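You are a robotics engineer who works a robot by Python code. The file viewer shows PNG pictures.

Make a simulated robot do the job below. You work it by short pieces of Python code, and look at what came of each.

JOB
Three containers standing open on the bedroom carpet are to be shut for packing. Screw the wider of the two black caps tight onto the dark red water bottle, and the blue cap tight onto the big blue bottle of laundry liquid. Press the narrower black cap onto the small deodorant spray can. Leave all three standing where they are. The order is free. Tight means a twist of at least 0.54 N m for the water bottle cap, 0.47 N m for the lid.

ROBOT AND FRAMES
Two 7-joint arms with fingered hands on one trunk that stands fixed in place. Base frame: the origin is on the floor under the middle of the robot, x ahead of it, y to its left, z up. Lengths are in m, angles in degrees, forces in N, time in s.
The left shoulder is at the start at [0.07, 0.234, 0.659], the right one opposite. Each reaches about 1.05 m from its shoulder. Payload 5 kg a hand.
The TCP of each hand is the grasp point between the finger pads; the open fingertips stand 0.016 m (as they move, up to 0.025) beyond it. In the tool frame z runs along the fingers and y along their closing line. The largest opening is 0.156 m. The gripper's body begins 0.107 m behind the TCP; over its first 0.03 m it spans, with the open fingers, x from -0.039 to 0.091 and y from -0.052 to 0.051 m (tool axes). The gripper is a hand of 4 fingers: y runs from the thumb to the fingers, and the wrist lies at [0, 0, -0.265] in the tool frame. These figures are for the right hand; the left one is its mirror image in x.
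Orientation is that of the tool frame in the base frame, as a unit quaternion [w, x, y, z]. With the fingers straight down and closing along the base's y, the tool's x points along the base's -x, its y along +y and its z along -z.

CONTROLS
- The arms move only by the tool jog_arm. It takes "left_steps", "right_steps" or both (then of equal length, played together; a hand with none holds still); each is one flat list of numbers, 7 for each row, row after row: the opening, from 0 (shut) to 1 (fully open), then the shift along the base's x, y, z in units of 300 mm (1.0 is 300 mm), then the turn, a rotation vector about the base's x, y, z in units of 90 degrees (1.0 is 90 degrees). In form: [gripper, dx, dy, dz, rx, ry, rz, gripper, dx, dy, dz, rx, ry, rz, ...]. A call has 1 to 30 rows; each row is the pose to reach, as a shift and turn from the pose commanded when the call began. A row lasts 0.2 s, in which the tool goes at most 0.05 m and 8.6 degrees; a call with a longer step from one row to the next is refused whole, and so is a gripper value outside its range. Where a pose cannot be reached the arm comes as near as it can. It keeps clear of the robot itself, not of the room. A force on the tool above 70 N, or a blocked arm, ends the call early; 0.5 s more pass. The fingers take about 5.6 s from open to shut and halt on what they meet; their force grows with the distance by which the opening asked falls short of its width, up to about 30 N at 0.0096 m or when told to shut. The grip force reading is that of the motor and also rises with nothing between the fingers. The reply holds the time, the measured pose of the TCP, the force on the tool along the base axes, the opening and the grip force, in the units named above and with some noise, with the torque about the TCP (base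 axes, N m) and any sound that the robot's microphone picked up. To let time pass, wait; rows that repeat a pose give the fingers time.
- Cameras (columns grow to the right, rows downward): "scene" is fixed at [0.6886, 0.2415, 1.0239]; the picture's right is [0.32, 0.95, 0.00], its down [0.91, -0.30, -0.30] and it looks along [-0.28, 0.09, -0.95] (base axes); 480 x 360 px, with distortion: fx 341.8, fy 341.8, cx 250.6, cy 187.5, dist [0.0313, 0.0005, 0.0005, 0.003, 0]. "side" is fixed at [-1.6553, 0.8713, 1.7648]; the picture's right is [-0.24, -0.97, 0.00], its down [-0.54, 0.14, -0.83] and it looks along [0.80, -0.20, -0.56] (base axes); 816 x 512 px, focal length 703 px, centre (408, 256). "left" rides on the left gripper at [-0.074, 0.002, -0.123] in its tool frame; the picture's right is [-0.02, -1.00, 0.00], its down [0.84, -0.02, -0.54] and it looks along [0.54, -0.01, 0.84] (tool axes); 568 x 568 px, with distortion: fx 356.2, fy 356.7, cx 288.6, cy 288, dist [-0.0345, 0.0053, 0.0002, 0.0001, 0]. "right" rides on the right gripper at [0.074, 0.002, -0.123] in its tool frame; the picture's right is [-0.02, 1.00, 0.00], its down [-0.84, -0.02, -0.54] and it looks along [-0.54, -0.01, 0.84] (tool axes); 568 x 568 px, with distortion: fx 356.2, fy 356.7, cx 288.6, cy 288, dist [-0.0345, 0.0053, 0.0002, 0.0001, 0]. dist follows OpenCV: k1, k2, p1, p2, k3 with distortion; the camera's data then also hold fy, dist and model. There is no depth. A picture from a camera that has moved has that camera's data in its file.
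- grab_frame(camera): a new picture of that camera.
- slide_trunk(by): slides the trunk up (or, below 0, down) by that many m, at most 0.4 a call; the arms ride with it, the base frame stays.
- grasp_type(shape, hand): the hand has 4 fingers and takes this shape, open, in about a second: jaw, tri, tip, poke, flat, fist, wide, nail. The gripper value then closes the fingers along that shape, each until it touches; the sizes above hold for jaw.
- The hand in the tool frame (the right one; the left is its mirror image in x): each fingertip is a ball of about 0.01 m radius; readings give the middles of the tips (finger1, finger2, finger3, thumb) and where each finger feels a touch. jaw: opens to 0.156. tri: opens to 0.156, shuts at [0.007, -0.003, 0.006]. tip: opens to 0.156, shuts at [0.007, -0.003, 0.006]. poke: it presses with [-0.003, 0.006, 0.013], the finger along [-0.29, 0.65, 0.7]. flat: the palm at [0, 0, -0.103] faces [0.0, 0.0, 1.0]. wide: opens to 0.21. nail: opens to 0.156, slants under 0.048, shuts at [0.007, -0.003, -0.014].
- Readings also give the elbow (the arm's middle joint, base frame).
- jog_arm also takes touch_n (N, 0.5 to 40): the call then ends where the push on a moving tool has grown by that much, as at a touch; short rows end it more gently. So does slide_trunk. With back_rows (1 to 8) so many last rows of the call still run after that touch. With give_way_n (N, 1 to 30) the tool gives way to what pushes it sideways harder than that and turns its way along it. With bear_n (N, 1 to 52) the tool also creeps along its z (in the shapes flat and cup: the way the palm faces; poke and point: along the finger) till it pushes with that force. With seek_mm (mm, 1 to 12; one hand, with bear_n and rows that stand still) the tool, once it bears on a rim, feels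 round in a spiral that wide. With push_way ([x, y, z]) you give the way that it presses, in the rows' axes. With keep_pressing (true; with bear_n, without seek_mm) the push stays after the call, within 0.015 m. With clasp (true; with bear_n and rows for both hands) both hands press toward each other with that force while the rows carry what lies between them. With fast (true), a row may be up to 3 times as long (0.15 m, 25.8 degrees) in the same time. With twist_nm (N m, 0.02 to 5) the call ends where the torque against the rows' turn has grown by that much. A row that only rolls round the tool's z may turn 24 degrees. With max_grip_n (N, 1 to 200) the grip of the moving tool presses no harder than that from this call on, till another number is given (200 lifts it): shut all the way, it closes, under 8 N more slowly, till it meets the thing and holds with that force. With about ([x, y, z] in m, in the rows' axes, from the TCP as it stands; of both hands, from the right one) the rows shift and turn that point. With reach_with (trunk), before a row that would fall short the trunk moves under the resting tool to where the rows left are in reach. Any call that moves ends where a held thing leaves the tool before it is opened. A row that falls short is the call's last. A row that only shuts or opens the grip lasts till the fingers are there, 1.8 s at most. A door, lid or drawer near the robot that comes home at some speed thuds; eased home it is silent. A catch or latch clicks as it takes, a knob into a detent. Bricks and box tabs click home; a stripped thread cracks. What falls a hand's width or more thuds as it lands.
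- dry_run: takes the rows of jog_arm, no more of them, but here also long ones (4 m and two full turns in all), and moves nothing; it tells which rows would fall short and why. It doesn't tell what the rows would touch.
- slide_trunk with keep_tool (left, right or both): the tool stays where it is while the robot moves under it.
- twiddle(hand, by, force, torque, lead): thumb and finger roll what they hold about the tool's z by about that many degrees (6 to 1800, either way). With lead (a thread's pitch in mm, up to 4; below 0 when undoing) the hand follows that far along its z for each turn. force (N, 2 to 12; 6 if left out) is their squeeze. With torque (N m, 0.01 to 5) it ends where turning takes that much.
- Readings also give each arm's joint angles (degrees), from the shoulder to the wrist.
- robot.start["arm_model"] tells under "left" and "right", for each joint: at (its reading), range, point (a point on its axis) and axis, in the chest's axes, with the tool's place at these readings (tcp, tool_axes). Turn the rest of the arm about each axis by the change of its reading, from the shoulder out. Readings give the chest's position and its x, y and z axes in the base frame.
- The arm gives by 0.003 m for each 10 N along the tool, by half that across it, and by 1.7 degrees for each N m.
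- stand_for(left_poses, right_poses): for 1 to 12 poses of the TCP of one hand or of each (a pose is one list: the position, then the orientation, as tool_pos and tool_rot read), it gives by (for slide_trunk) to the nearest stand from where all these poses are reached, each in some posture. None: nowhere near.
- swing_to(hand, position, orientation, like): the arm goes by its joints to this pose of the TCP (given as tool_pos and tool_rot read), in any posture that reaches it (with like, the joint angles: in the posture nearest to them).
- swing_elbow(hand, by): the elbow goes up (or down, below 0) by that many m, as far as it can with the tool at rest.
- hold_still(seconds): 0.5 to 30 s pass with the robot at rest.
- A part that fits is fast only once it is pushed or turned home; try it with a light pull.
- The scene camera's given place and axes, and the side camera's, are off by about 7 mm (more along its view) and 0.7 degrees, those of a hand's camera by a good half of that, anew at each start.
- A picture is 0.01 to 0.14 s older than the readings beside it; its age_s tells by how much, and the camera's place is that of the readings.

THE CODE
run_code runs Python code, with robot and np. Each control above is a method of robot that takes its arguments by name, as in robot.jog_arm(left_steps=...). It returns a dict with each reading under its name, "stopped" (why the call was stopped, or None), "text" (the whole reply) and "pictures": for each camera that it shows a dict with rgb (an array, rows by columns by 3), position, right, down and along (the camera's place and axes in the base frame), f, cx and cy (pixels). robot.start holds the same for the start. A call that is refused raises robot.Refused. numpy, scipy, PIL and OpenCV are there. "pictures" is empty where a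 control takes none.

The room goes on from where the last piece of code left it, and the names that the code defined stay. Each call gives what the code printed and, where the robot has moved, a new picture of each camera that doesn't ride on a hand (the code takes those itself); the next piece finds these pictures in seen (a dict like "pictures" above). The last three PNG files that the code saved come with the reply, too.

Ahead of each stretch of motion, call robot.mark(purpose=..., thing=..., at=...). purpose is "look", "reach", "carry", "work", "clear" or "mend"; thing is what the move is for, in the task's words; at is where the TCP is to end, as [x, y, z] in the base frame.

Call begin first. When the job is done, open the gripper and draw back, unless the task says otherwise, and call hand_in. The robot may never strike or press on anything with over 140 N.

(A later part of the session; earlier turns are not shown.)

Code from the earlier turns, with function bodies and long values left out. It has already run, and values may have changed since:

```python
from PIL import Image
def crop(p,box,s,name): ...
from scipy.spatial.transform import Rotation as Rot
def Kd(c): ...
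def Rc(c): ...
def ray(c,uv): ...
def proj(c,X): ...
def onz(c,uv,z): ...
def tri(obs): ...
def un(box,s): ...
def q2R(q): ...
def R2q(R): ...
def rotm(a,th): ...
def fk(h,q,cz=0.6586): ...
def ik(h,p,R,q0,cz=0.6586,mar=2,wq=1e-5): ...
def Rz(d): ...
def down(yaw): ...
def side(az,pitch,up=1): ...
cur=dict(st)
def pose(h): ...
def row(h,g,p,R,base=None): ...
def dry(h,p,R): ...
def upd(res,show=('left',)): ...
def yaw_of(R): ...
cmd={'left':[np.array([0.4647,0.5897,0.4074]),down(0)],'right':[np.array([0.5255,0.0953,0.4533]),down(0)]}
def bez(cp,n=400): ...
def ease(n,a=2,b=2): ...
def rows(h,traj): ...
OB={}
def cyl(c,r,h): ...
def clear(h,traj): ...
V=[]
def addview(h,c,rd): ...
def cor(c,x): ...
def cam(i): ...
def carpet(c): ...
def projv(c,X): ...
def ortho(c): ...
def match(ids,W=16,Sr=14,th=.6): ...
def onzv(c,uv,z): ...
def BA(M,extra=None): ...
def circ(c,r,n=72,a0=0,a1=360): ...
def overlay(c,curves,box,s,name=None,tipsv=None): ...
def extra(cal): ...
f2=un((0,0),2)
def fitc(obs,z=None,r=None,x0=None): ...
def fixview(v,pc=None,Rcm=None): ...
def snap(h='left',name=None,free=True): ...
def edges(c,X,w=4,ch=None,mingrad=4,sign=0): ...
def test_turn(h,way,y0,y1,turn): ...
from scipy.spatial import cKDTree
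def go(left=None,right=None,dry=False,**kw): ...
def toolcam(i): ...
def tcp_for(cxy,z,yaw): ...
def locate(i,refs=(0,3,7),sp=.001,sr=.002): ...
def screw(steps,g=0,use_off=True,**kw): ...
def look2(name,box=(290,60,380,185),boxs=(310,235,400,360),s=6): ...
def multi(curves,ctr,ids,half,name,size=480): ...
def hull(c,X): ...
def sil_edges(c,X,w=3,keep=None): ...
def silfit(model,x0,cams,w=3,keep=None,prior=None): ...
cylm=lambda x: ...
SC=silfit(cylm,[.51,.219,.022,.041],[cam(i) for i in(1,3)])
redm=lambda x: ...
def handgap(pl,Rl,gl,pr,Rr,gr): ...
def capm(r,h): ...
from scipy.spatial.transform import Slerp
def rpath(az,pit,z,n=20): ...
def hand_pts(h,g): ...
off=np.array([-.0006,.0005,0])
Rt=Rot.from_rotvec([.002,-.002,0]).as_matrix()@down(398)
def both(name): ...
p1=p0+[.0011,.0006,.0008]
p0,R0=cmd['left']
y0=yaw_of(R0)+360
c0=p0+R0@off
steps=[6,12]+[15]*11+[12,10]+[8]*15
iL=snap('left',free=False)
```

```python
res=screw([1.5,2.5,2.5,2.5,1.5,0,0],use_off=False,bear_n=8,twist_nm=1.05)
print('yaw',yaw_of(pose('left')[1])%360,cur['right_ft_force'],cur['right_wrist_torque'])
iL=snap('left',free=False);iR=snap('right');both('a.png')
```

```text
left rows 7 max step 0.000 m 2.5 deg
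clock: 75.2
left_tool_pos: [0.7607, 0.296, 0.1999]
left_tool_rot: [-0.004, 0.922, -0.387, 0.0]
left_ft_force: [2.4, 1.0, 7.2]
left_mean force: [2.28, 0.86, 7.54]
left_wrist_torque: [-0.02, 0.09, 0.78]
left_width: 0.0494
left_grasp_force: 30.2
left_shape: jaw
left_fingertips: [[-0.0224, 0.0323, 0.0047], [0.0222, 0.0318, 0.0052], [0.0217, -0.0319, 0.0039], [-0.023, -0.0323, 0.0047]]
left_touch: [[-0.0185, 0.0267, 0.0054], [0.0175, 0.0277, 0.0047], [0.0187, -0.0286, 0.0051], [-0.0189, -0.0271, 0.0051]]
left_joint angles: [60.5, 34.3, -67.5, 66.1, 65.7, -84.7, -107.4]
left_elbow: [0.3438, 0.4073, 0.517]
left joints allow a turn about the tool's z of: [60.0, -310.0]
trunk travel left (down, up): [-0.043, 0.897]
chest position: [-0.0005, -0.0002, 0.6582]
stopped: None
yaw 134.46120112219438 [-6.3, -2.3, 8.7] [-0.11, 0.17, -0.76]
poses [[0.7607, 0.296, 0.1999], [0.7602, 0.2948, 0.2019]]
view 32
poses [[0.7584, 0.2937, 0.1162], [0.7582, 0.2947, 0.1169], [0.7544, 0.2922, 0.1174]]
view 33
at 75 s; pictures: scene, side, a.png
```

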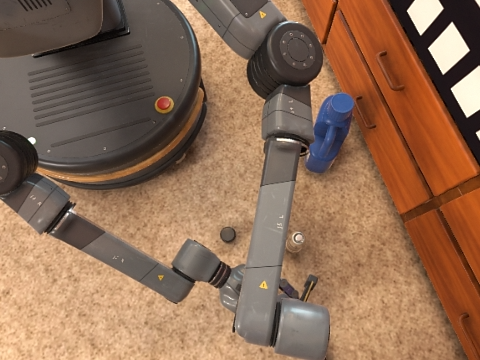

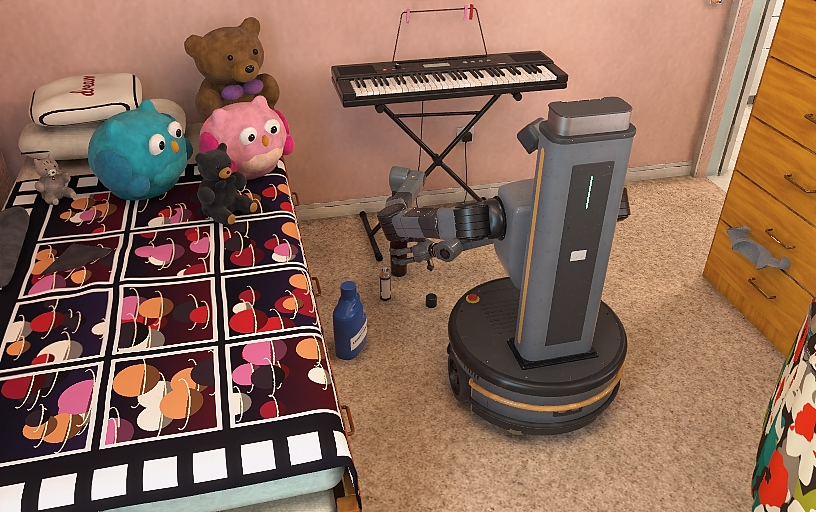

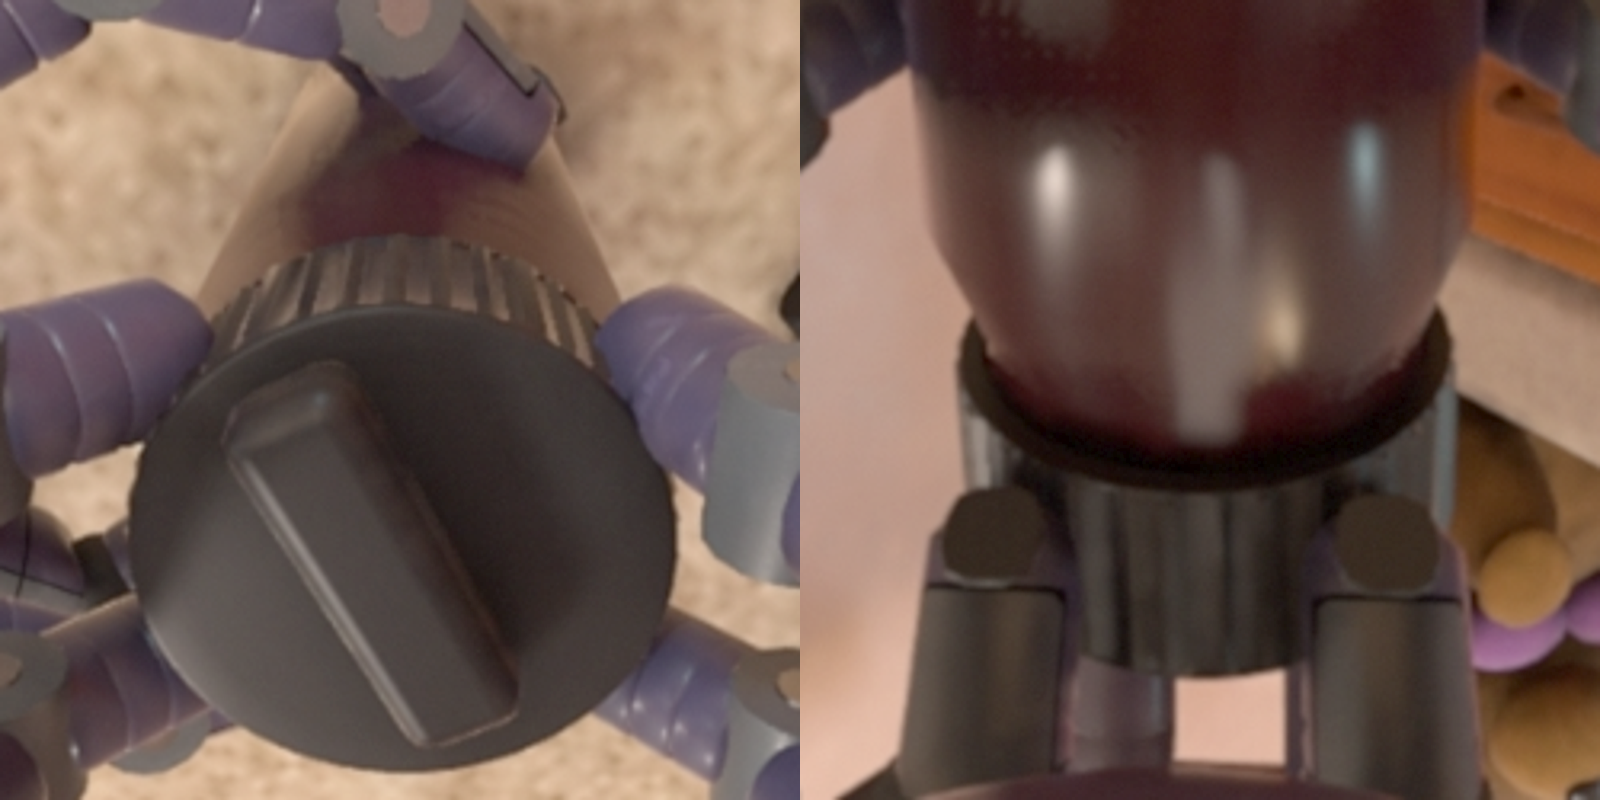

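```python
cmd['left']=[V[iL]['p']-[0,0,.002],down(132.3)]
pl,Rl=cmd['left'];pr,Rr=cmd['right'];a=Rr[:,2]
pe=np.array([.60,.0,.22]);Re=side(60,30,-1);sl=Slerp([0,1],Rot.from_matrix([Rr,Re]))
B=bez([pr,pr-.1*a,pr-.2*a-[0,0,.02],pe]);n=15;u=ease(n,3,3);w=np.r_[[0]*4,ease(n-4,2,2)]
TR=[(0,pr,Rr),(.7,pr,Rr)]+[(.7,B(u[i]),sl(min(1,w[i])).as_matrix()) for i in range(n)]
ul=np.r_[ease(10,1,4),[1]*5]
TL=[(.5,pl,Rl),(.5,pl,Rl)]+[(.5,pl+[0,0,.06*ul[i]],Rl) for i in range(n)]
clear('right',TR[1:]);print(np.round([handgap(l_[1],l_[2],l_[0],r_[1],r_[2],max(.4,r_[0])) for l_,r_ in zip(TL,TR)],3))
if go(left=TL,right=TR,dry=True):
    robot.mark(purpose='clear',thing='dark red water bottle',at=[float(x) for x in pe])
    go(left=TL,right=TR)
    iL=snap('left',free=False);locate(iL,(1,3,17));iR=snap('right')
    Image.fromarray(np.hstack([V[iL]['c']['rgb'],V[iR]['c']['rgb']])).resize((1704,852),Image.BICUBIC).save('a.png')
```

```text
blue clear 0.329 at row 3; can clear 0.077 at row 2; red clear 0.019 at row 1; bed clear 0.342 at row 0; 
[0.02  0.022 0.027 0.038 0.049 0.057 0.066 0.083 0.103 0.125 0.147 0.168 0.191 0.211 0.227 0.239 0.245]
left rows 17 max step 0.008 m 0.0 deg
right rows 17 max step 0.030 m 2.2 deg
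every row is in reach
left rows 17 max step 0.008 m 0.0 deg
right rows 17 max step 0.030 m 2.2 deg
clock: 82.0
left_tool_pos: [0.7594, 0.2973, 0.2567]
left_tool_rot: [-0.004, 0.916, -0.402, -0.001]
left_ft_force: [0.2, -0.3, 0.3]
left_wrist_torque: [-0.02, -0.01, -0.02]
left_width: 0.078
left_grasp_force: 0.1
left_shape: jaw
left_fingertips: [[-0.0221, 0.0486, 0.0056], [0.0223, 0.0499, 0.006], [0.0217, -0.0497, 0.0075], [-0.0212, -0.0493, 0.0063]]
left_joint angles: [62.9, 36.6, -65.3, 71.1, 66.9, -90.1, -107.6]
left_elbow: [0.3423, 0.4177, 0.5358]
right_tool_pos: [0.601, 0.0008, 0.2182]
right_tool_rot: [0.426, -0.431, 0.757, 0.241]
right_ft_force: [0.3, -0.4, -0.2]
right_wrist_torque: [-0.02, -0.02, 0.0]
right_width: 0.1037
right_grasp_force: 0.1
right_shape: jaw
right_fingertips: [[0.0217, 0.0638, 0.0057], [-0.0217, 0.0639, 0.0066], [-0.0224, -0.0631, 0.0052], [0.0219, -0.0634, 0.0063]]
right_joint angles: [57.3, 55.8, -100.8, 102.4, -34.6, 1.9, 3.5]
right_elbow: [0.2556, -0.5075, 0.5325]
left joints allow a turn about the tool's z of: [60.0, -310.0]
right joints allow a turn about the tool's z of: [300.0, -210.0]
trunk travel left (down, up): [-0.043, 0.897]
chest position: [0.0015, -0.0004, 0.6574]
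stopped: None
poses [[0.7594, 0.2973, 0.2567], [0.7599, 0.2956, 0.2566]]
view 34
[(1, 3, 120), (1, 17, 114), (1, 34, 120), (3, 17, 52), (3, 34, 67), (17, 34, 14)]
shift [ 0.0008 -0.0011 -0.0003] turn [ 0.007   0.0436 -0.0752] res 0.08806046528465894
p [0.7605 0.2953 0.2564] z axis [ 0.0006  0.0067 -1.    ] yaw 132.53067360526734
poses [[0.601, 0.0008, 0.2182], [0.602, 0.0022, 0.2188], [0.6, 0.0, 0.22]]
view 35
at 82 s; pictures: scene, side, a.png
```

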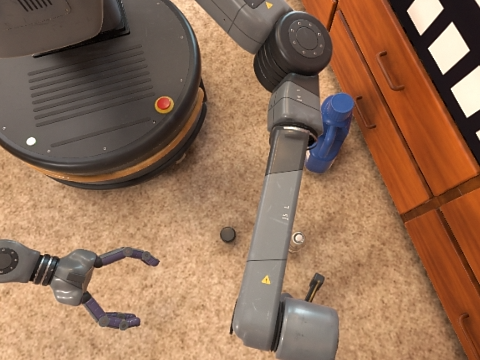

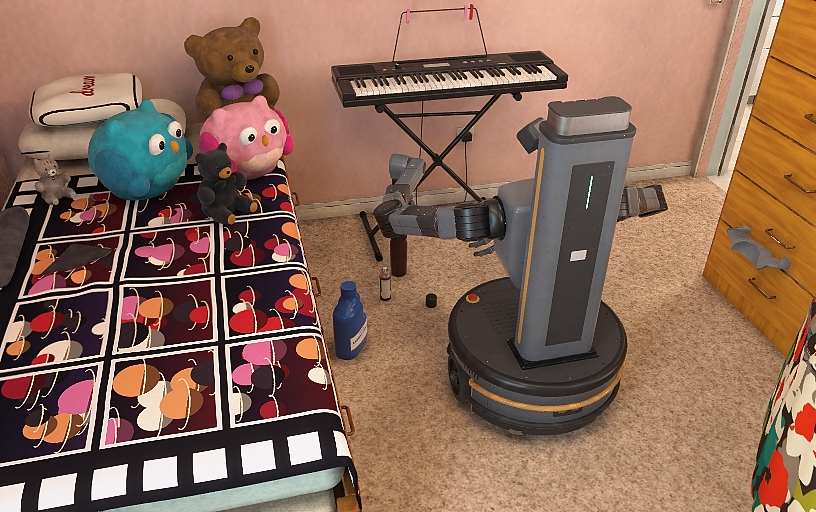

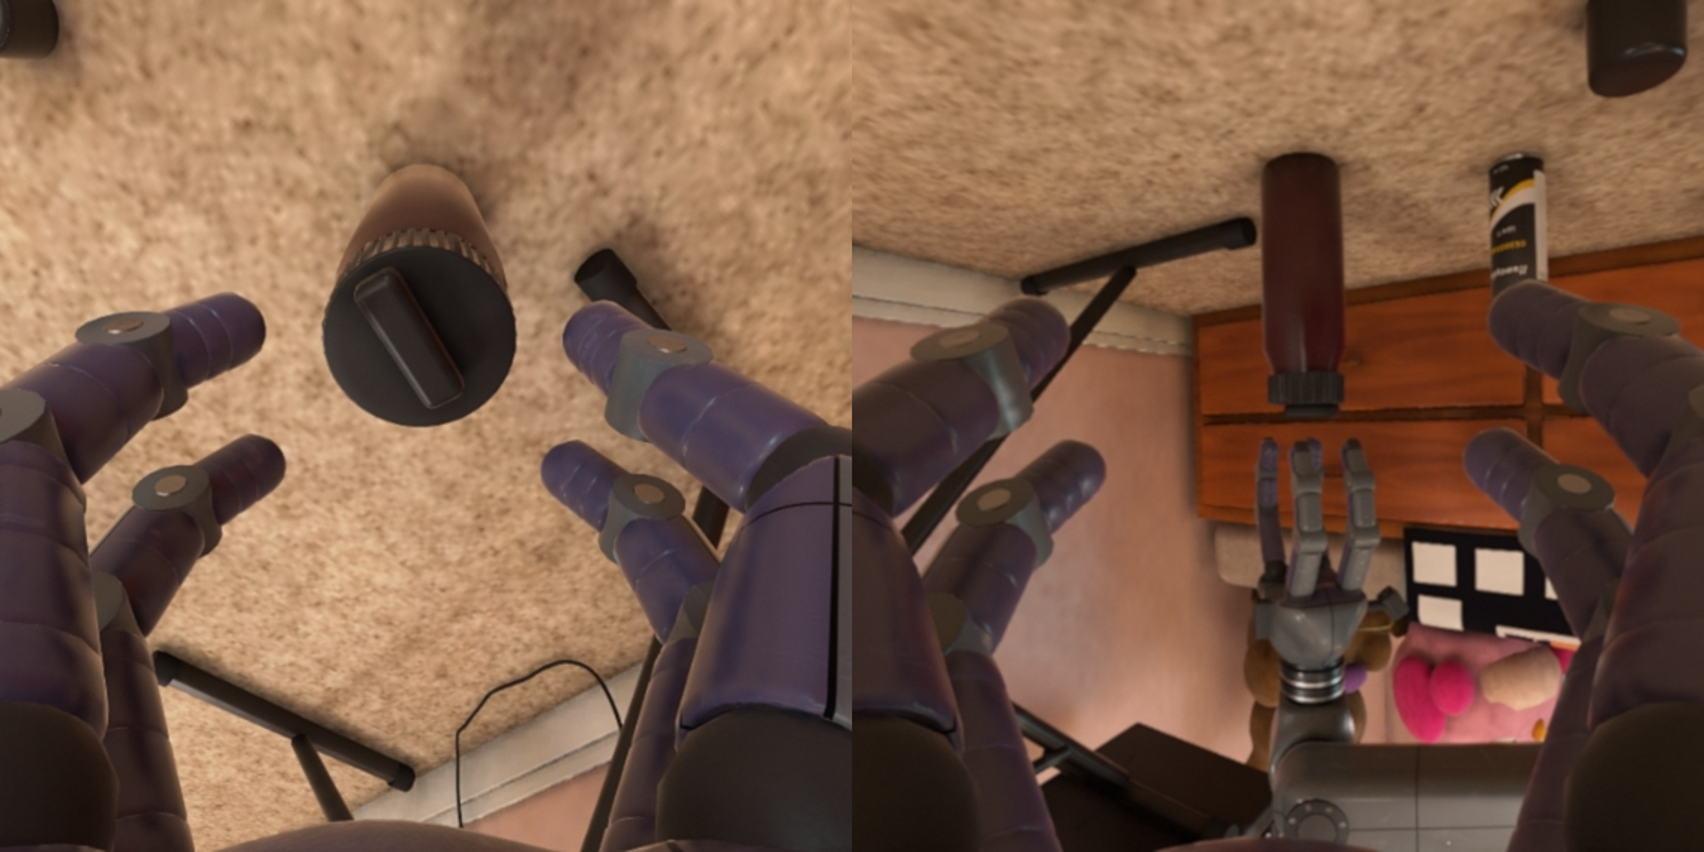

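```python
cmd['left']=[V[iL]['p'].copy(),V[iL]['R'].copy()];p0=cmd['left'][0];y0=132.5
OB['red']=cyl((.76,.295),.036,.218)
pg=np.array([SC[0],SC[1],.032])
B=bez([p0,(.62,.255,.275),(pg[0],pg[1],.2),pg]);n=18;u=ease(n,2,6);w=np.r_[ease(n-4,2,3),1,1,1,1]
T=[(max(.37,.5-.02*(i+1)),B(u[i]),down(y0+(95-y0)*w[i])) for i in range(n)]
TR=[(min(1,.7+.03*(i+1)),*cmd['right']) for i in range(n)]
clear('left',T);print(min(handgap(p,R,g,*cmd['right'],1) for g,p,R in T))
ok=go(left=T+[(0,np.array(p),down(95)) for p in[(.52,.24,.18),(.585,.34,.225),(.593,.392,.2),(.593,.392,.14)]],dry=True)
if ok:
    robot.mark(purpose='reach',thing='narrower black cap',at=[float(x) for x in pg])
    go(left=T,right=TR)
    iL=snap('left','a.png');locate(iL,(1,3,17))
    x=silfit(cylm,SC,[cam(iL)],w=5,prior=np.array([.01,.01,.0003,.001]))
```

```text
blue clear 0.226 at row 17; can clear 0.086 at row 17; red clear 0.022 at row 3; bed clear 0.329 at row 0; 
0.10303662788965062
left rows 22 max step 0.150 m 3.3 deg
every row is in reach
left rows 18 max step 0.029 m 3.3 deg
right rows 18 max step 0.000 m 0.0 deg
clock: 86.1
left_tool_pos: [0.5095, 0.2202, 0.0306]
left_tool_rot: [0.0, 0.739, -0.673, -0.001]
left_ft_force: [-0.4, -0.6, -0.6]
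left_wrist_torque: [0.0, -0.01, 0.03]
left_width: 0.0578
left_grasp_force: 0.1
left_shape: jaw
left_fingertips: [[-0.0214, 0.039, 0.006], [0.0227, 0.0375, 0.0064], [0.0215, -0.0384, 0.0069], [-0.0218, -0.0386, 0.0057]]
left_joint angles: [36.7, 52.2, -78.4, 104.4, 49.9, -68.9, -118.1]
left_elbow: [0.219, 0.4897, 0.4688]
right_tool_pos: [0.6011, 0.0005, 0.2183]
right_tool_rot: [0.427, -0.431, 0.757, 0.242]
right_ft_force: [-0.3, 0.6, -0.1]
right_wrist_torque: [0.01, 0.03, 0.02]
right_width: 0.1549
right_grasp_force: 0.1
right_shape: jaw
right_fingertips: [[0.0217, 0.0882, 0.0058], [-0.0221, 0.0875, 0.0051], [-0.0224, -0.0879, 0.0063], [0.0221, -0.0874, 0.0056]]
right_joint angles: [57.2, 55.8, -100.8, 102.4, -34.6, 1.9, 3.5]
right_elbow: [0.2556, -0.5075, 0.5325]
left joints allow a turn about the tool's z of: [60.0, -300.0]
right joints allow a turn about the tool's z of: [300.0, -210.0]
trunk travel left (down, up): [-0.043, 0.897]
chest position: [0.0015, -0.0003, 0.6575]
stopped: None
poses [[0.5095, 0.2202, 0.0306], [0.5089, 0.2189, 0.0315], [0.5101, 0.2189, 0.032]]
view 36
[(1, 3, 120), (1, 17, 114), (1, 36, 94), (3, 17, 52), (3, 36, 87), (17, 36, 27)]
shift [ 0.0001  0.     -0.0005] turn [0.032  0.0433 0.0409] res 0.10998562017915103
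p [0.5096 0.2194 0.0309] z axis [-0.0018  0.0013 -1.    ] yaw 95.24270271121354
[0.5104 0.2212 0.0222 0.0432] n [56] med px 0.14
at 86 s; pictures: scene, side, a.png
```

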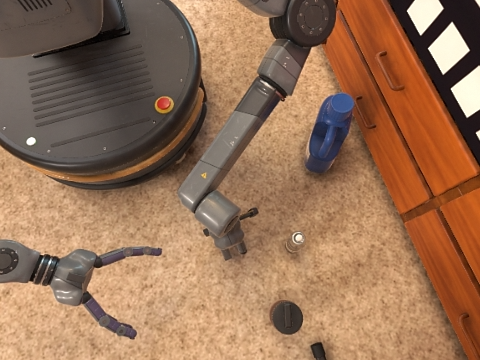

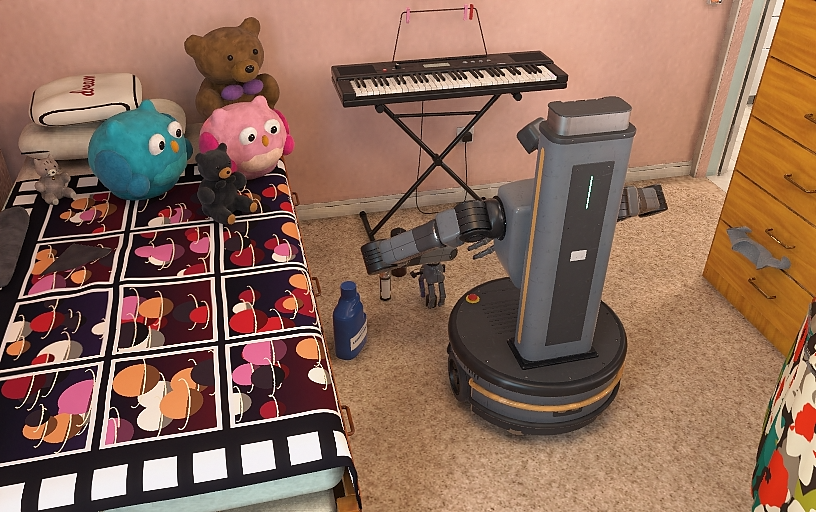

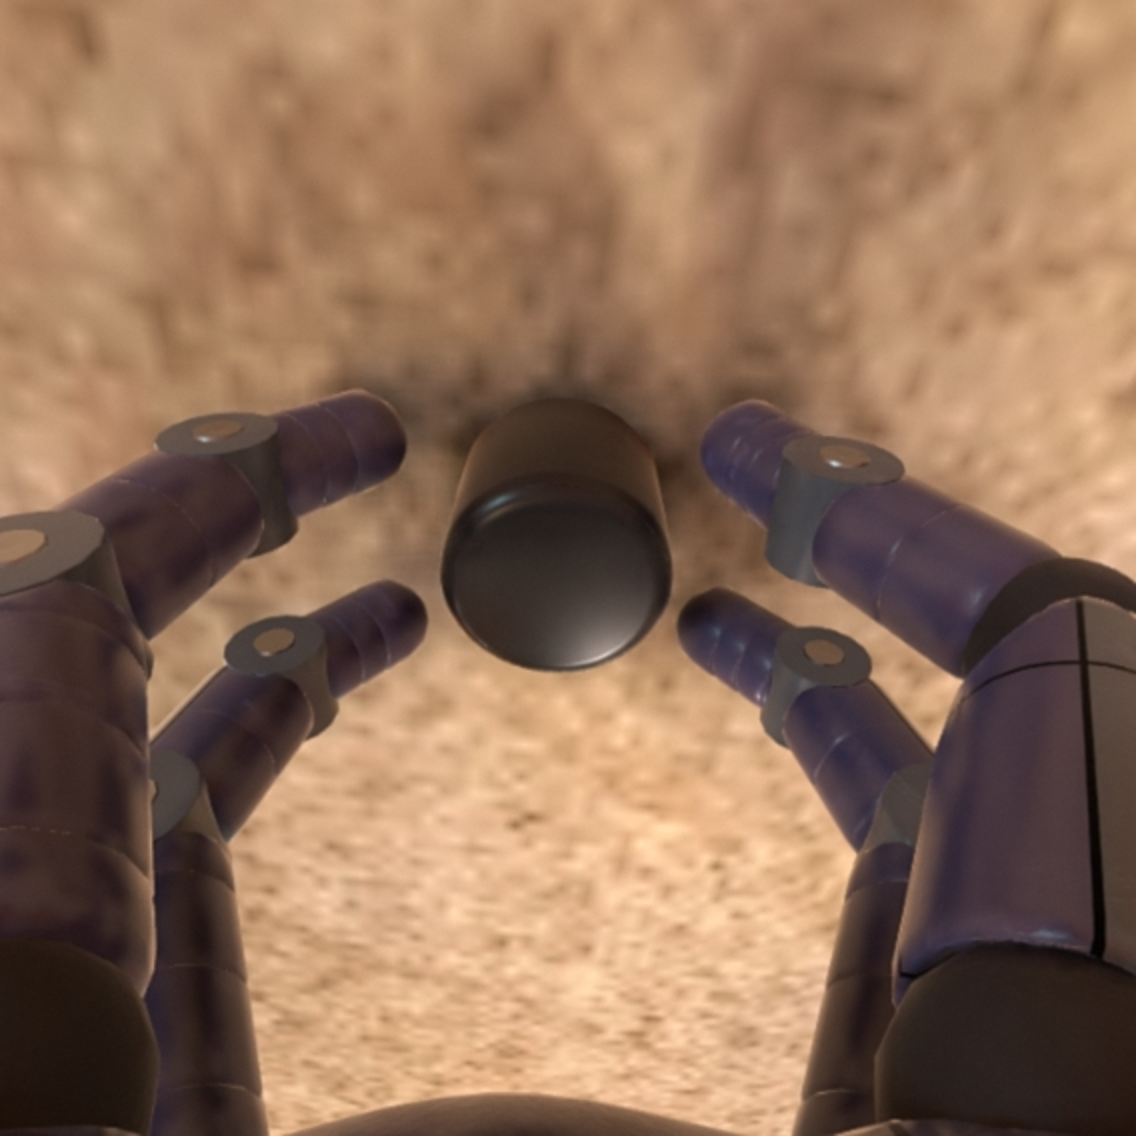

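```python
cmd['left']=[V[iL]['p'].copy(),V[iL]['R'].copy()];i36=iL
pg=np.array([.5104,.2210,.031])
go(left=[(.33,pg,down(95)),(0,pg,down(95))])
iL=snap('left','a.png');locate(iL,(1,3,17));i37=iL
kp=lambda p:not(205<p[1]<262) and not(292<p[1]<326)
for i in(i36,i37):
    x=silfit(capm(.0222,.0422),np.array([0,0,-.030,0,0]),[toolcam(i)],w=5,keep=kp,prior=np.array([.01,.01,.01,.2,.2]));print(np.degrees(x[3:]))
```

```text
left rows 2 max step 0.002 m 0.3 deg
clock: 88.1
left_tool_pos: [0.5087, 0.221, 0.0316]
left_tool_rot: [0.0, 0.736, -0.677, -0.001]
left_ft_force: [0.1, 0.2, -0.4]
left_wrist_torque: [-0.03, -0.02, 0.02]
left_width: 0.0254
left_grasp_force: 30.6
left_shape: jaw
left_fingertips: [[-0.0225, 0.0176, 0.0049], [0.0219, 0.0191, 0.0038], [0.023, -0.0206, 0.0054], [-0.0236, -0.0179, 0.004]]
left_touch: [[-0.0186, 0.0137, 0.0053], [0.0184, 0.0144, 0.0047], [0.0179, -0.0174, 0.0051], [-0.0196, -0.0148, 0.0044]]
left_joint angles: [36.8, 52.4, -78.4, 104.5, 50.1, -68.9, -118.7]
left_elbow: [0.2207, 0.4942, 0.4678]
left joints allow a turn about the tool's z of: [60.0, -310.0]
trunk travel left (down, up): [-0.043, 0.897]
chest position: [0.0015, -0.0004, 0.6575]
stopped: None
poses [[0.5087, 0.221, 0.0316], [0.5106, 0.2217, 0.0323], [0.5104, 0.221, 0.031]]
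view 37
[(1, 3, 120), (1, 17, 114), (1, 37, 73), (3, 17, 52), (3, 37, 68), (17, 37, 19)]
shift [0.0001 0.0002 0.0002] turn [ 0.0573  0.0067 -0.0958] res 0.10430895755952907
p [0.51   0.2214 0.0319] z axis [-0.0013  0.0016 -1.    ] yaw 94.79291669346746
[ 0.0005 -0.0007 -0.0302  0.0038  0.0353] n [28] med px 0.08
[0.2162 2.0233]
[-0.001  -0.0004 -0.0299  0.0176  0.0676] n [25] med px 0.08
[1.0076 3.8715]
at 88 s; pictures: scene, side, a.png
```

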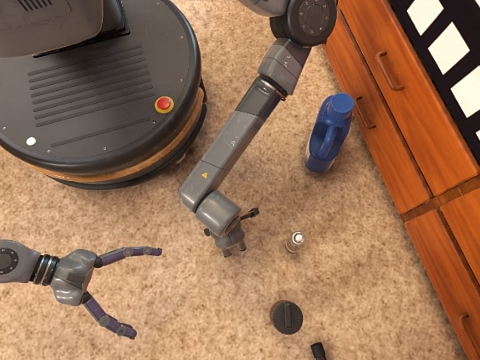

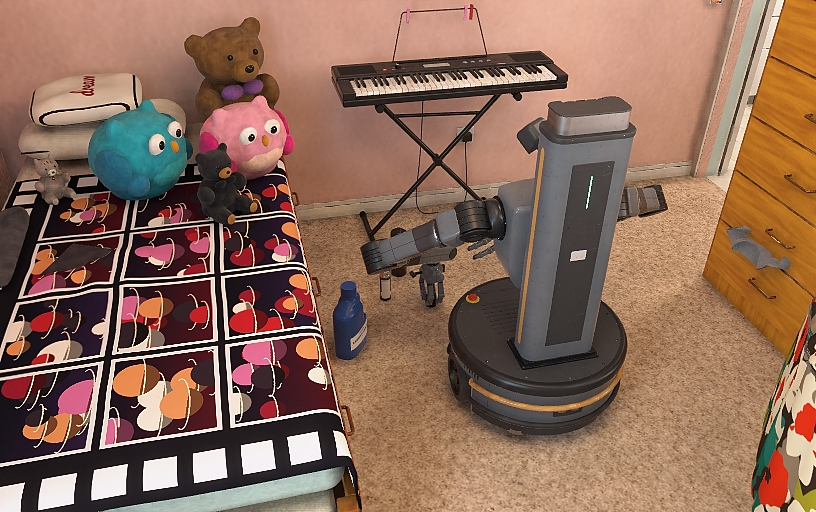

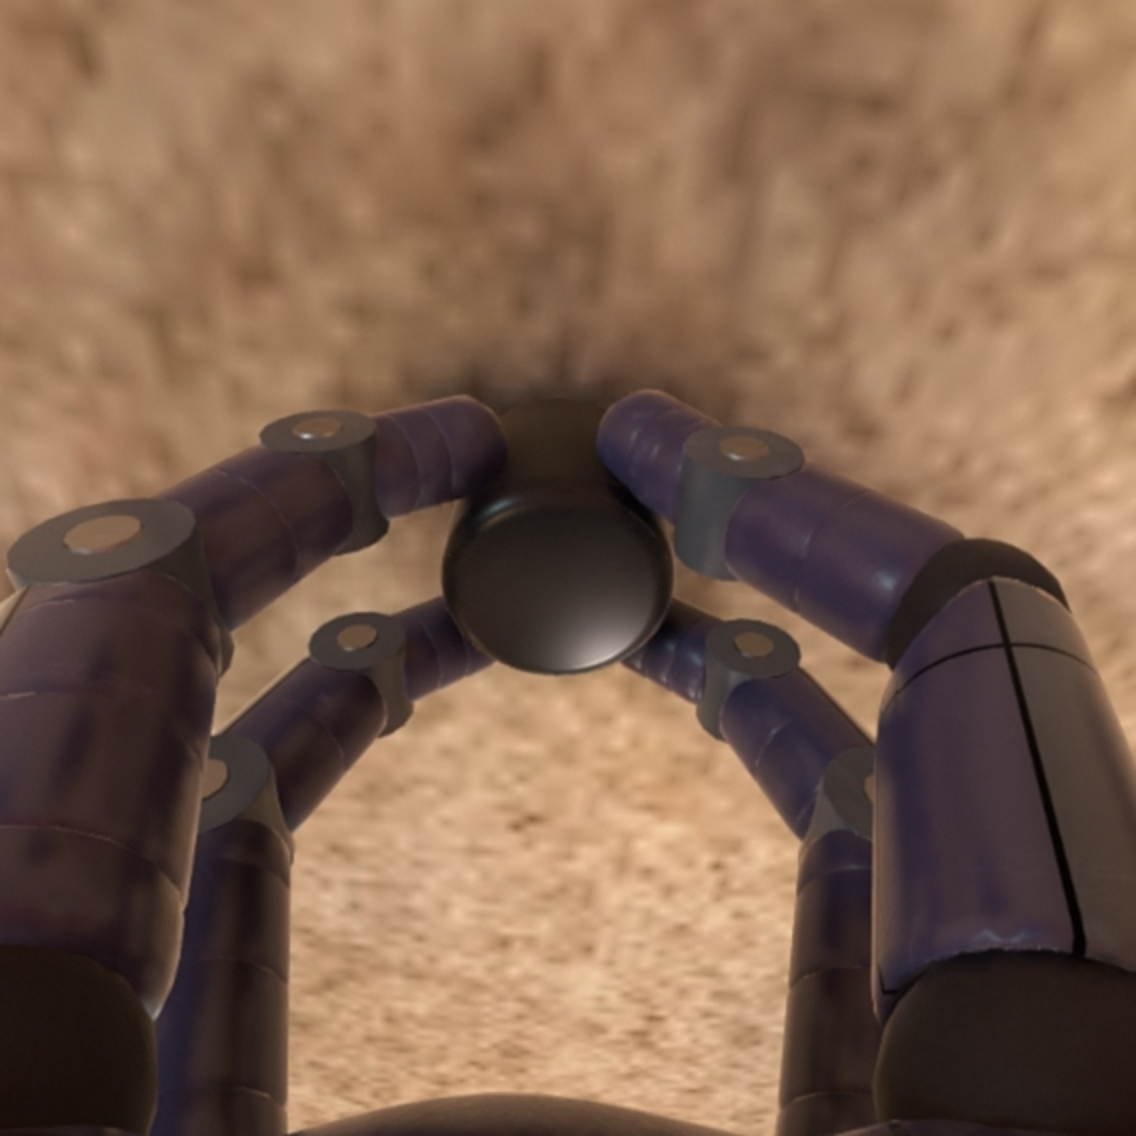

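```python
CN=np.array([.5929,.3923,.1531])
pv_=np.array([CN[0]-.046*np.cos(np.radians(80)),CN[1]-.046*np.sin(np.radians(80)),.215])
B=bez([pg,pg+[0,0,.12],(.55,.28,.22),pv_]);n=13;u=ease(n,3,3)
T=[(0,B(u[i]),down(95)) for i in range(n)]
clear('left',[(.15,p,R) for g,p,R in T]);print(min(cKDTree(OB['can']).query(circ(p-[0,0,.031],.023))[0].min() for g,p,R in T))
robot.mark(purpose='carry',thing='narrower black cap',at=[.593,.392,.15])
go(left=T)
iL=snap('left','a.png');locate(iL,(0,3,17));i38=iL;iR=snap('right')
overlay(cam(iR),[],(370,80,568,340),4,'b.png');
```

```text
blue clear 0.214 at row 12; can clear 0.044 at row 12; red clear 0.088 at row 12; bed clear 0.255 at row 12; 
0.029015760716161774
left rows 13 max step 0.026 m 0.0 deg
clock: 91.2
left_tool_pos: [0.5839, 0.3476, 0.216]
left_tool_rot: [0.001, 0.736, -0.677, 0.0]
left_ft_force: [0.0, -0.7, -0.3]
left_wrist_torque: [0.01, 0.01, -0.01]
left_width: 0.0251
left_grasp_force: 30.3
left_shape: jaw
left_fingertips: [[-0.0222, 0.0196, 0.0052], [0.0214, 0.0183, 0.0054], [0.023, -0.0206, 0.0054], [-0.0236, -0.0179, 0.004]]
left_touch: [[-0.0185, 0.0144, 0.0053], [0.018, 0.014, 0.0061], [0.0179, -0.0164, 0.0047], [-0.0198, -0.0136, 0.004]]
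left_joint angles: [48.8, 66.5, -66.5, 109.2, 70.5, -81.2, -134.4]
left_elbow: [0.2032, 0.5426, 0.5598]
left joints allow a turn about the tool's z of: [40.0, -310.0]
trunk travel left (down, up): [-0.043, 0.897]
chest position: [0.0015, -0.0003, 0.657]
stopped: None
poses [[0.5839, 0.3476, 0.216], [0.5839, 0.346, 0.2159], [0.5849, 0.347, 0.215]]
view 38
[(0, 3, 120), (0, 38, 10), (3, 17, 52), (3, 38, 120), (17, 38, 22)]
shift [ 0.0001 -0.0008  0.0001] turn [ 0.0492  0.0372 -0.1204] res 0.07211429417383619
p [0.5843 0.346  0.2157] z axis [-0.0018  0.0004 -1.    ] yaw 94.73691939275717
poses [[0.6011, 0.0005, 0.2184], [0.602, 0.002, 0.2191], [0.6, 0.0, 0.22]]
view 39
at 91 s; pictures: scene, side, a.png, b.png
```

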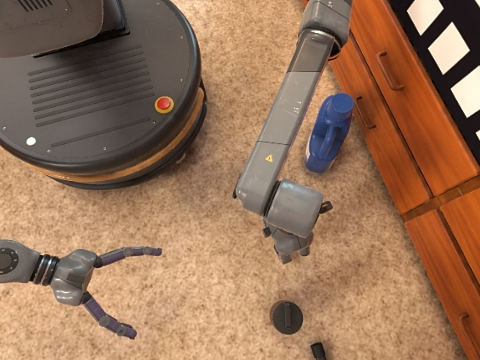

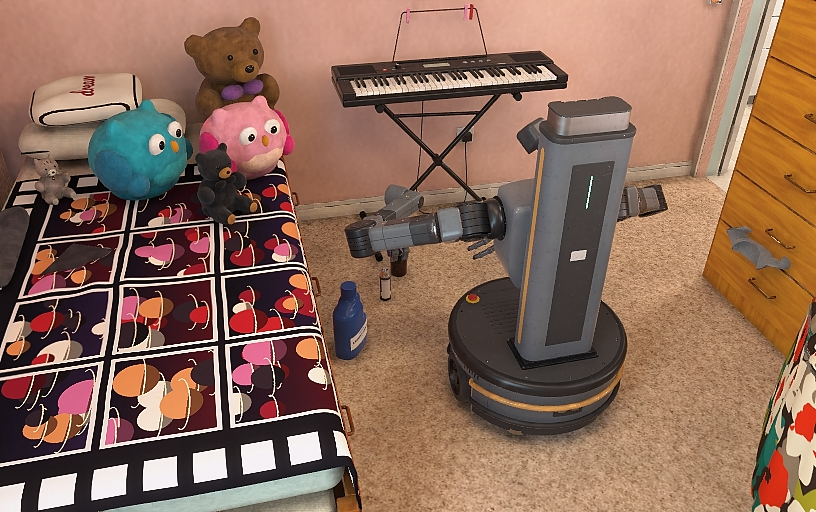

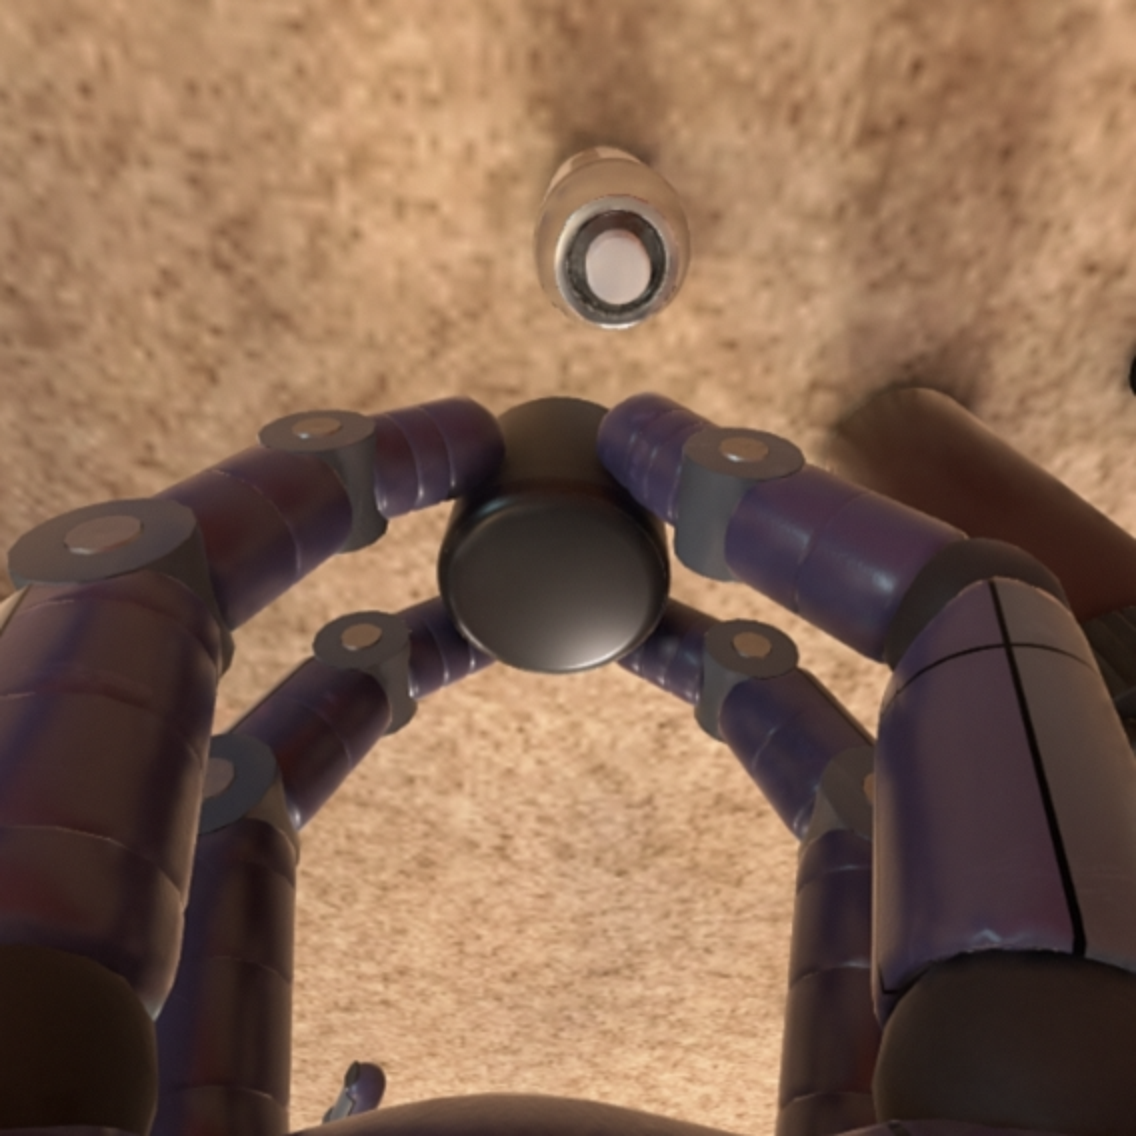

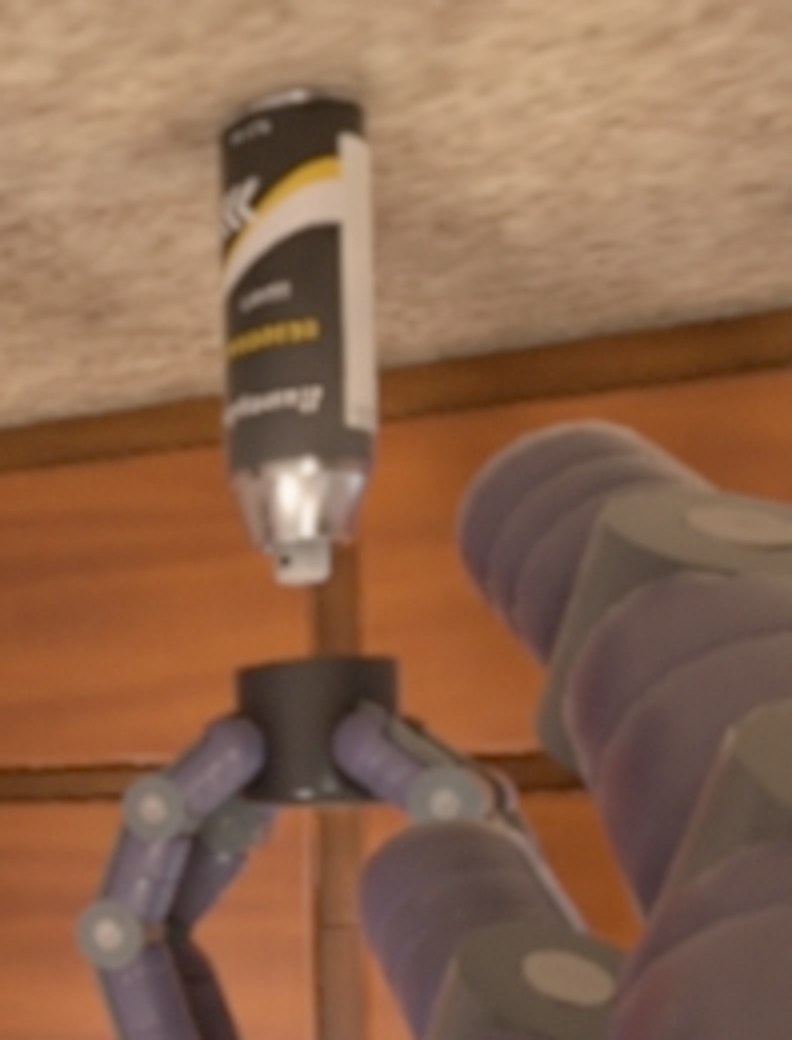

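```python
print('nozzle',tri([(cam(i38),f2(617.5,269.5)),(cam(17),f2(128,385)),(cam(13),f2(366,889)),(cam(14),f2(468,907))]))
ring38=[f2(*p) for p in[(554,260),(679,263),(617,196),(615,329)]];ring17=[f2(*p) for p in[(97,368),(182,385),(128,336),(152,415)]]
xr,e=fitc([(cam(i38),ring38),(cam(17),ring17)],x0=[.593,.392,.14,.016]);print('ring',xr,e)
xr,e=fitc([(cam(i),edges(cam(i),circ(xr,xr[3]),w=1.2)) for i in(i38,17)],x0=xr);print('ring',xr,e)
fr=un((370,80),4)
for nm,uv in dict(top=(303,580),ring=(301,538),shoulder=(301,470),base=(293,118)).items():
    c=cam(iR);v=ray(c,fr(*uv));t=(np.array(xr[:2])-c['position'][:2])@v[:2]/(v[:2]@v[:2]);print(nm,c['position']+t*v)
multi([circ(xr,xr[3],40),circ([xr[0],xr[1],.114],.0222,40),circ([xr[0],xr[1],.005],.0222,40)],[xr[0],xr[1],.1],[i38,17,14],.07,'a.png',520)
for i in(i36,i37,i38):
    tc=toolcam(i)
    eb=edges(tc,circ([0.001,0,-.031],.0222,20,-32,32),w=3);et=edges(tc,circ([0.002,0,.012],.0222,40,80,280),w=3.5)
    X=capm(.0222,.0432)(np.array([.002,0,-.031,0,0]));es=sil_edges(tc,X,w=4,keep=lambda p:(270<p[1]<296) or p[1]>326)
    print(i,'bottom',fitc([(tc,eb)],z=-.0305 if i==i36 else -.0312,r=.0222,x0=[0,0,0,.022]),'top',fitc([(tc,es)],r=.0215,x0=[0,0,.01,.022]),fitc([(tc,es)],r=.0215,z=.015 if i==i36 else .0143,x0=[0,0,.01,.022]))
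cb=V[i38]['p']+V[i38]['R']@[0,0,.0312]
overlay(cam(iR),[circ(cb,.0222,40),circ(cb+[0,0,.043],.0222,40),circ([xr[0],xr[1],.114],.0222,40)],(405,170,495,300),8,'b.png');
```

```text
nozzle (array([0.5944, 0.3923, 0.1526]), [array([0. , 1.1]), array([-0.3,  0.2]), array([0.1, 0.1]), array([ 0.3, -0.3])])
ring [0.5946 0.3924 0.1435 0.016 ] 0.37
ring [0.5945 0.3922 0.1431 0.0161] 0.3
top [0.591  0.3926 0.1575]
ring [0.5914 0.3926 0.1435]
shoulder [0.591  0.3926 0.1211]
base [0.5911 0.3926 0.0046]
36 bottom (array([ 0.0016, -0.0009, -0.0305,  0.0222]), 0.13) top (array([ 0.0042, -0.0009,  0.016 ,  0.0215]), 0.5) (array([ 0.0033, -0.0009,  0.015 ,  0.0215]), 0.53)
37 bottom (array([ 0.0012, -0.0004, -0.0312,  0.0222]), 0.4) top (array([ 0.0041, -0.0012,  0.0169,  0.0215]), 0.57) (array([ 0.0019, -0.001 ,  0.0143,  0.0215]), 0.67)
38 bottom (array([ 0.0014, -0.001 , -0.0312,  0.0222]), 0.14) top (array([ 0.0049, -0.0005,  0.0174,  0.0215]), 0.71) (array([ 0.0023, -0.0004,  0.0143,  0.0215]), 0.85)
at 91 s; pictures: a.png, b.png
```

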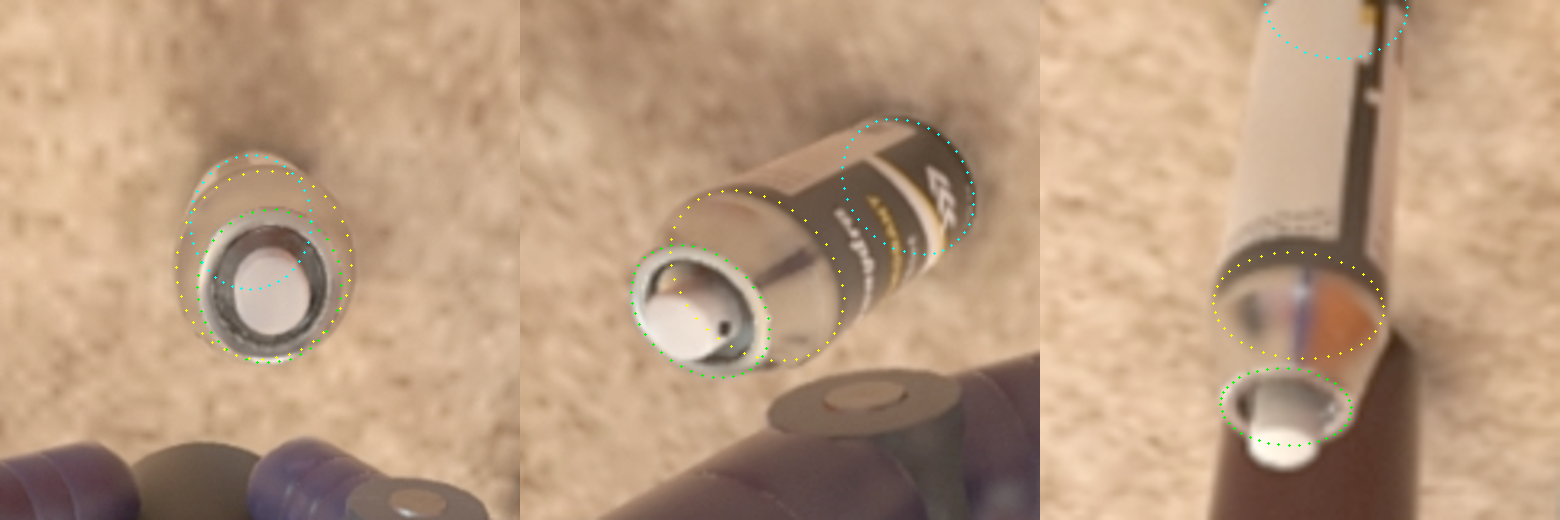

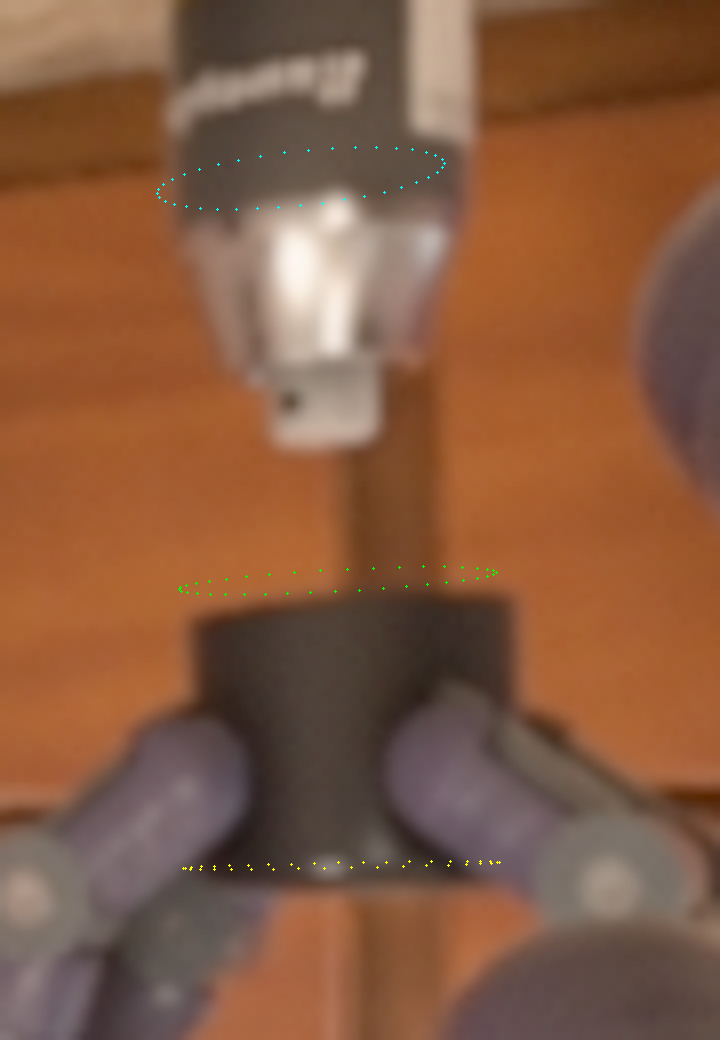

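```python
CN=np.array([.5945,.3923]);offc=np.array([-.0014,-.0010,.031])
cmd['left']=[V[i38]['p'].copy(),V[i38]['R'].copy()]
R0=down(95);axis=R0@np.array([.009,.010,-1]);axis/=np.linalg.norm(axis)
Rt=Rot.from_rotvec(np.cross(axis,[0,0,1])).as_matrix()@R0
def tcan(zb): return np.array([CN[0],CN[1],zb])-Rt@offc
p1=tcan(.168)
B=bez([cmd['left'][0],p1+[0,0,.018],p1]);n=5;u=ease(n,1,2)
go(left=[(0,B(u[i]),Rt) for i in range(n)])
iL=snap('left');locate(iL,(3,17,38));iR=snap('right')
cb=V[iL]['p']+V[iL]['R']@offc;print('cap bottom',cb)
def canview(name,cur_=()):
    Image.fromarray(np.hstack([overlay(cam(iL),cur_,(195,120,365,345),4),overlay(cam(iR),[],(395,90,505,315),4)[::-1,::-1]])).save(name)
canview('a.png',[circ([*CN,.114],.0222,40),circ([*CN,.143],.016,40)])
```

```text
left rows 5 max step 0.015 m 0.8 deg
clock: 92.7
left_tool_pos: [0.5944, 0.3916, 0.1984]
left_tool_rot: [0.007, 0.738, -0.675, 0.002]
left_ft_force: [0.1, -0.4, -0.4]
left_wrist_torque: [0.01, -0.01, 0.03]
left_width: 0.0246
left_grasp_force: 30.0
left_shape: jaw
left_fingertips: [[-0.0222, 0.0196, 0.0052], [0.0214, 0.0183, 0.0054], [0.023, -0.0206, 0.0054], [-0.0236, -0.0179, 0.004]]
left_touch: [[-0.0179, 0.0136, 0.005], [0.0173, 0.0134, 0.0044], [0.0183, -0.017, 0.0051], [-0.0198, -0.0144, 0.0053]]
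left_joint angles: [47.8, 67.4, -65.8, 103.3, 72.3, -78.6, -140.7]
left_elbow: [0.2001, 0.5489, 0.5581]
left joints allow a turn about the tool's z of: [30.0, -310.0]
trunk travel left (down, up): [-0.043, 0.897]
chest position: [0.0015, -0.0003, 0.657]
stopped: None
poses [[0.5944, 0.3916, 0.1984], [0.5951, 0.3917, 0.199], [0.5939, 0.3911, 0.199]]
view 40
[(3, 17, 52), (3, 38, 120), (3, 40, 120), (17, 38, 23), (17, 40, 25), (38, 40, 120)]
shift [ 0.0004 -0.0002 -0.0001] turn [-0.046  -0.0159 -0.0105] res 0.06243638892358683
p [0.5949 0.3913 0.1988] z axis [-0.0068 -0.0128 -0.9999] yaw 95.10870678934235
poses [[0.6011, 0.0005, 0.2184], [0.602, 0.002, 0.2191], [0.6, 0.0, 0.22]]
view 41
cap bottom [0.5955 0.3924 0.1677]
at 93 s; pictures: scene, side, a.png
```

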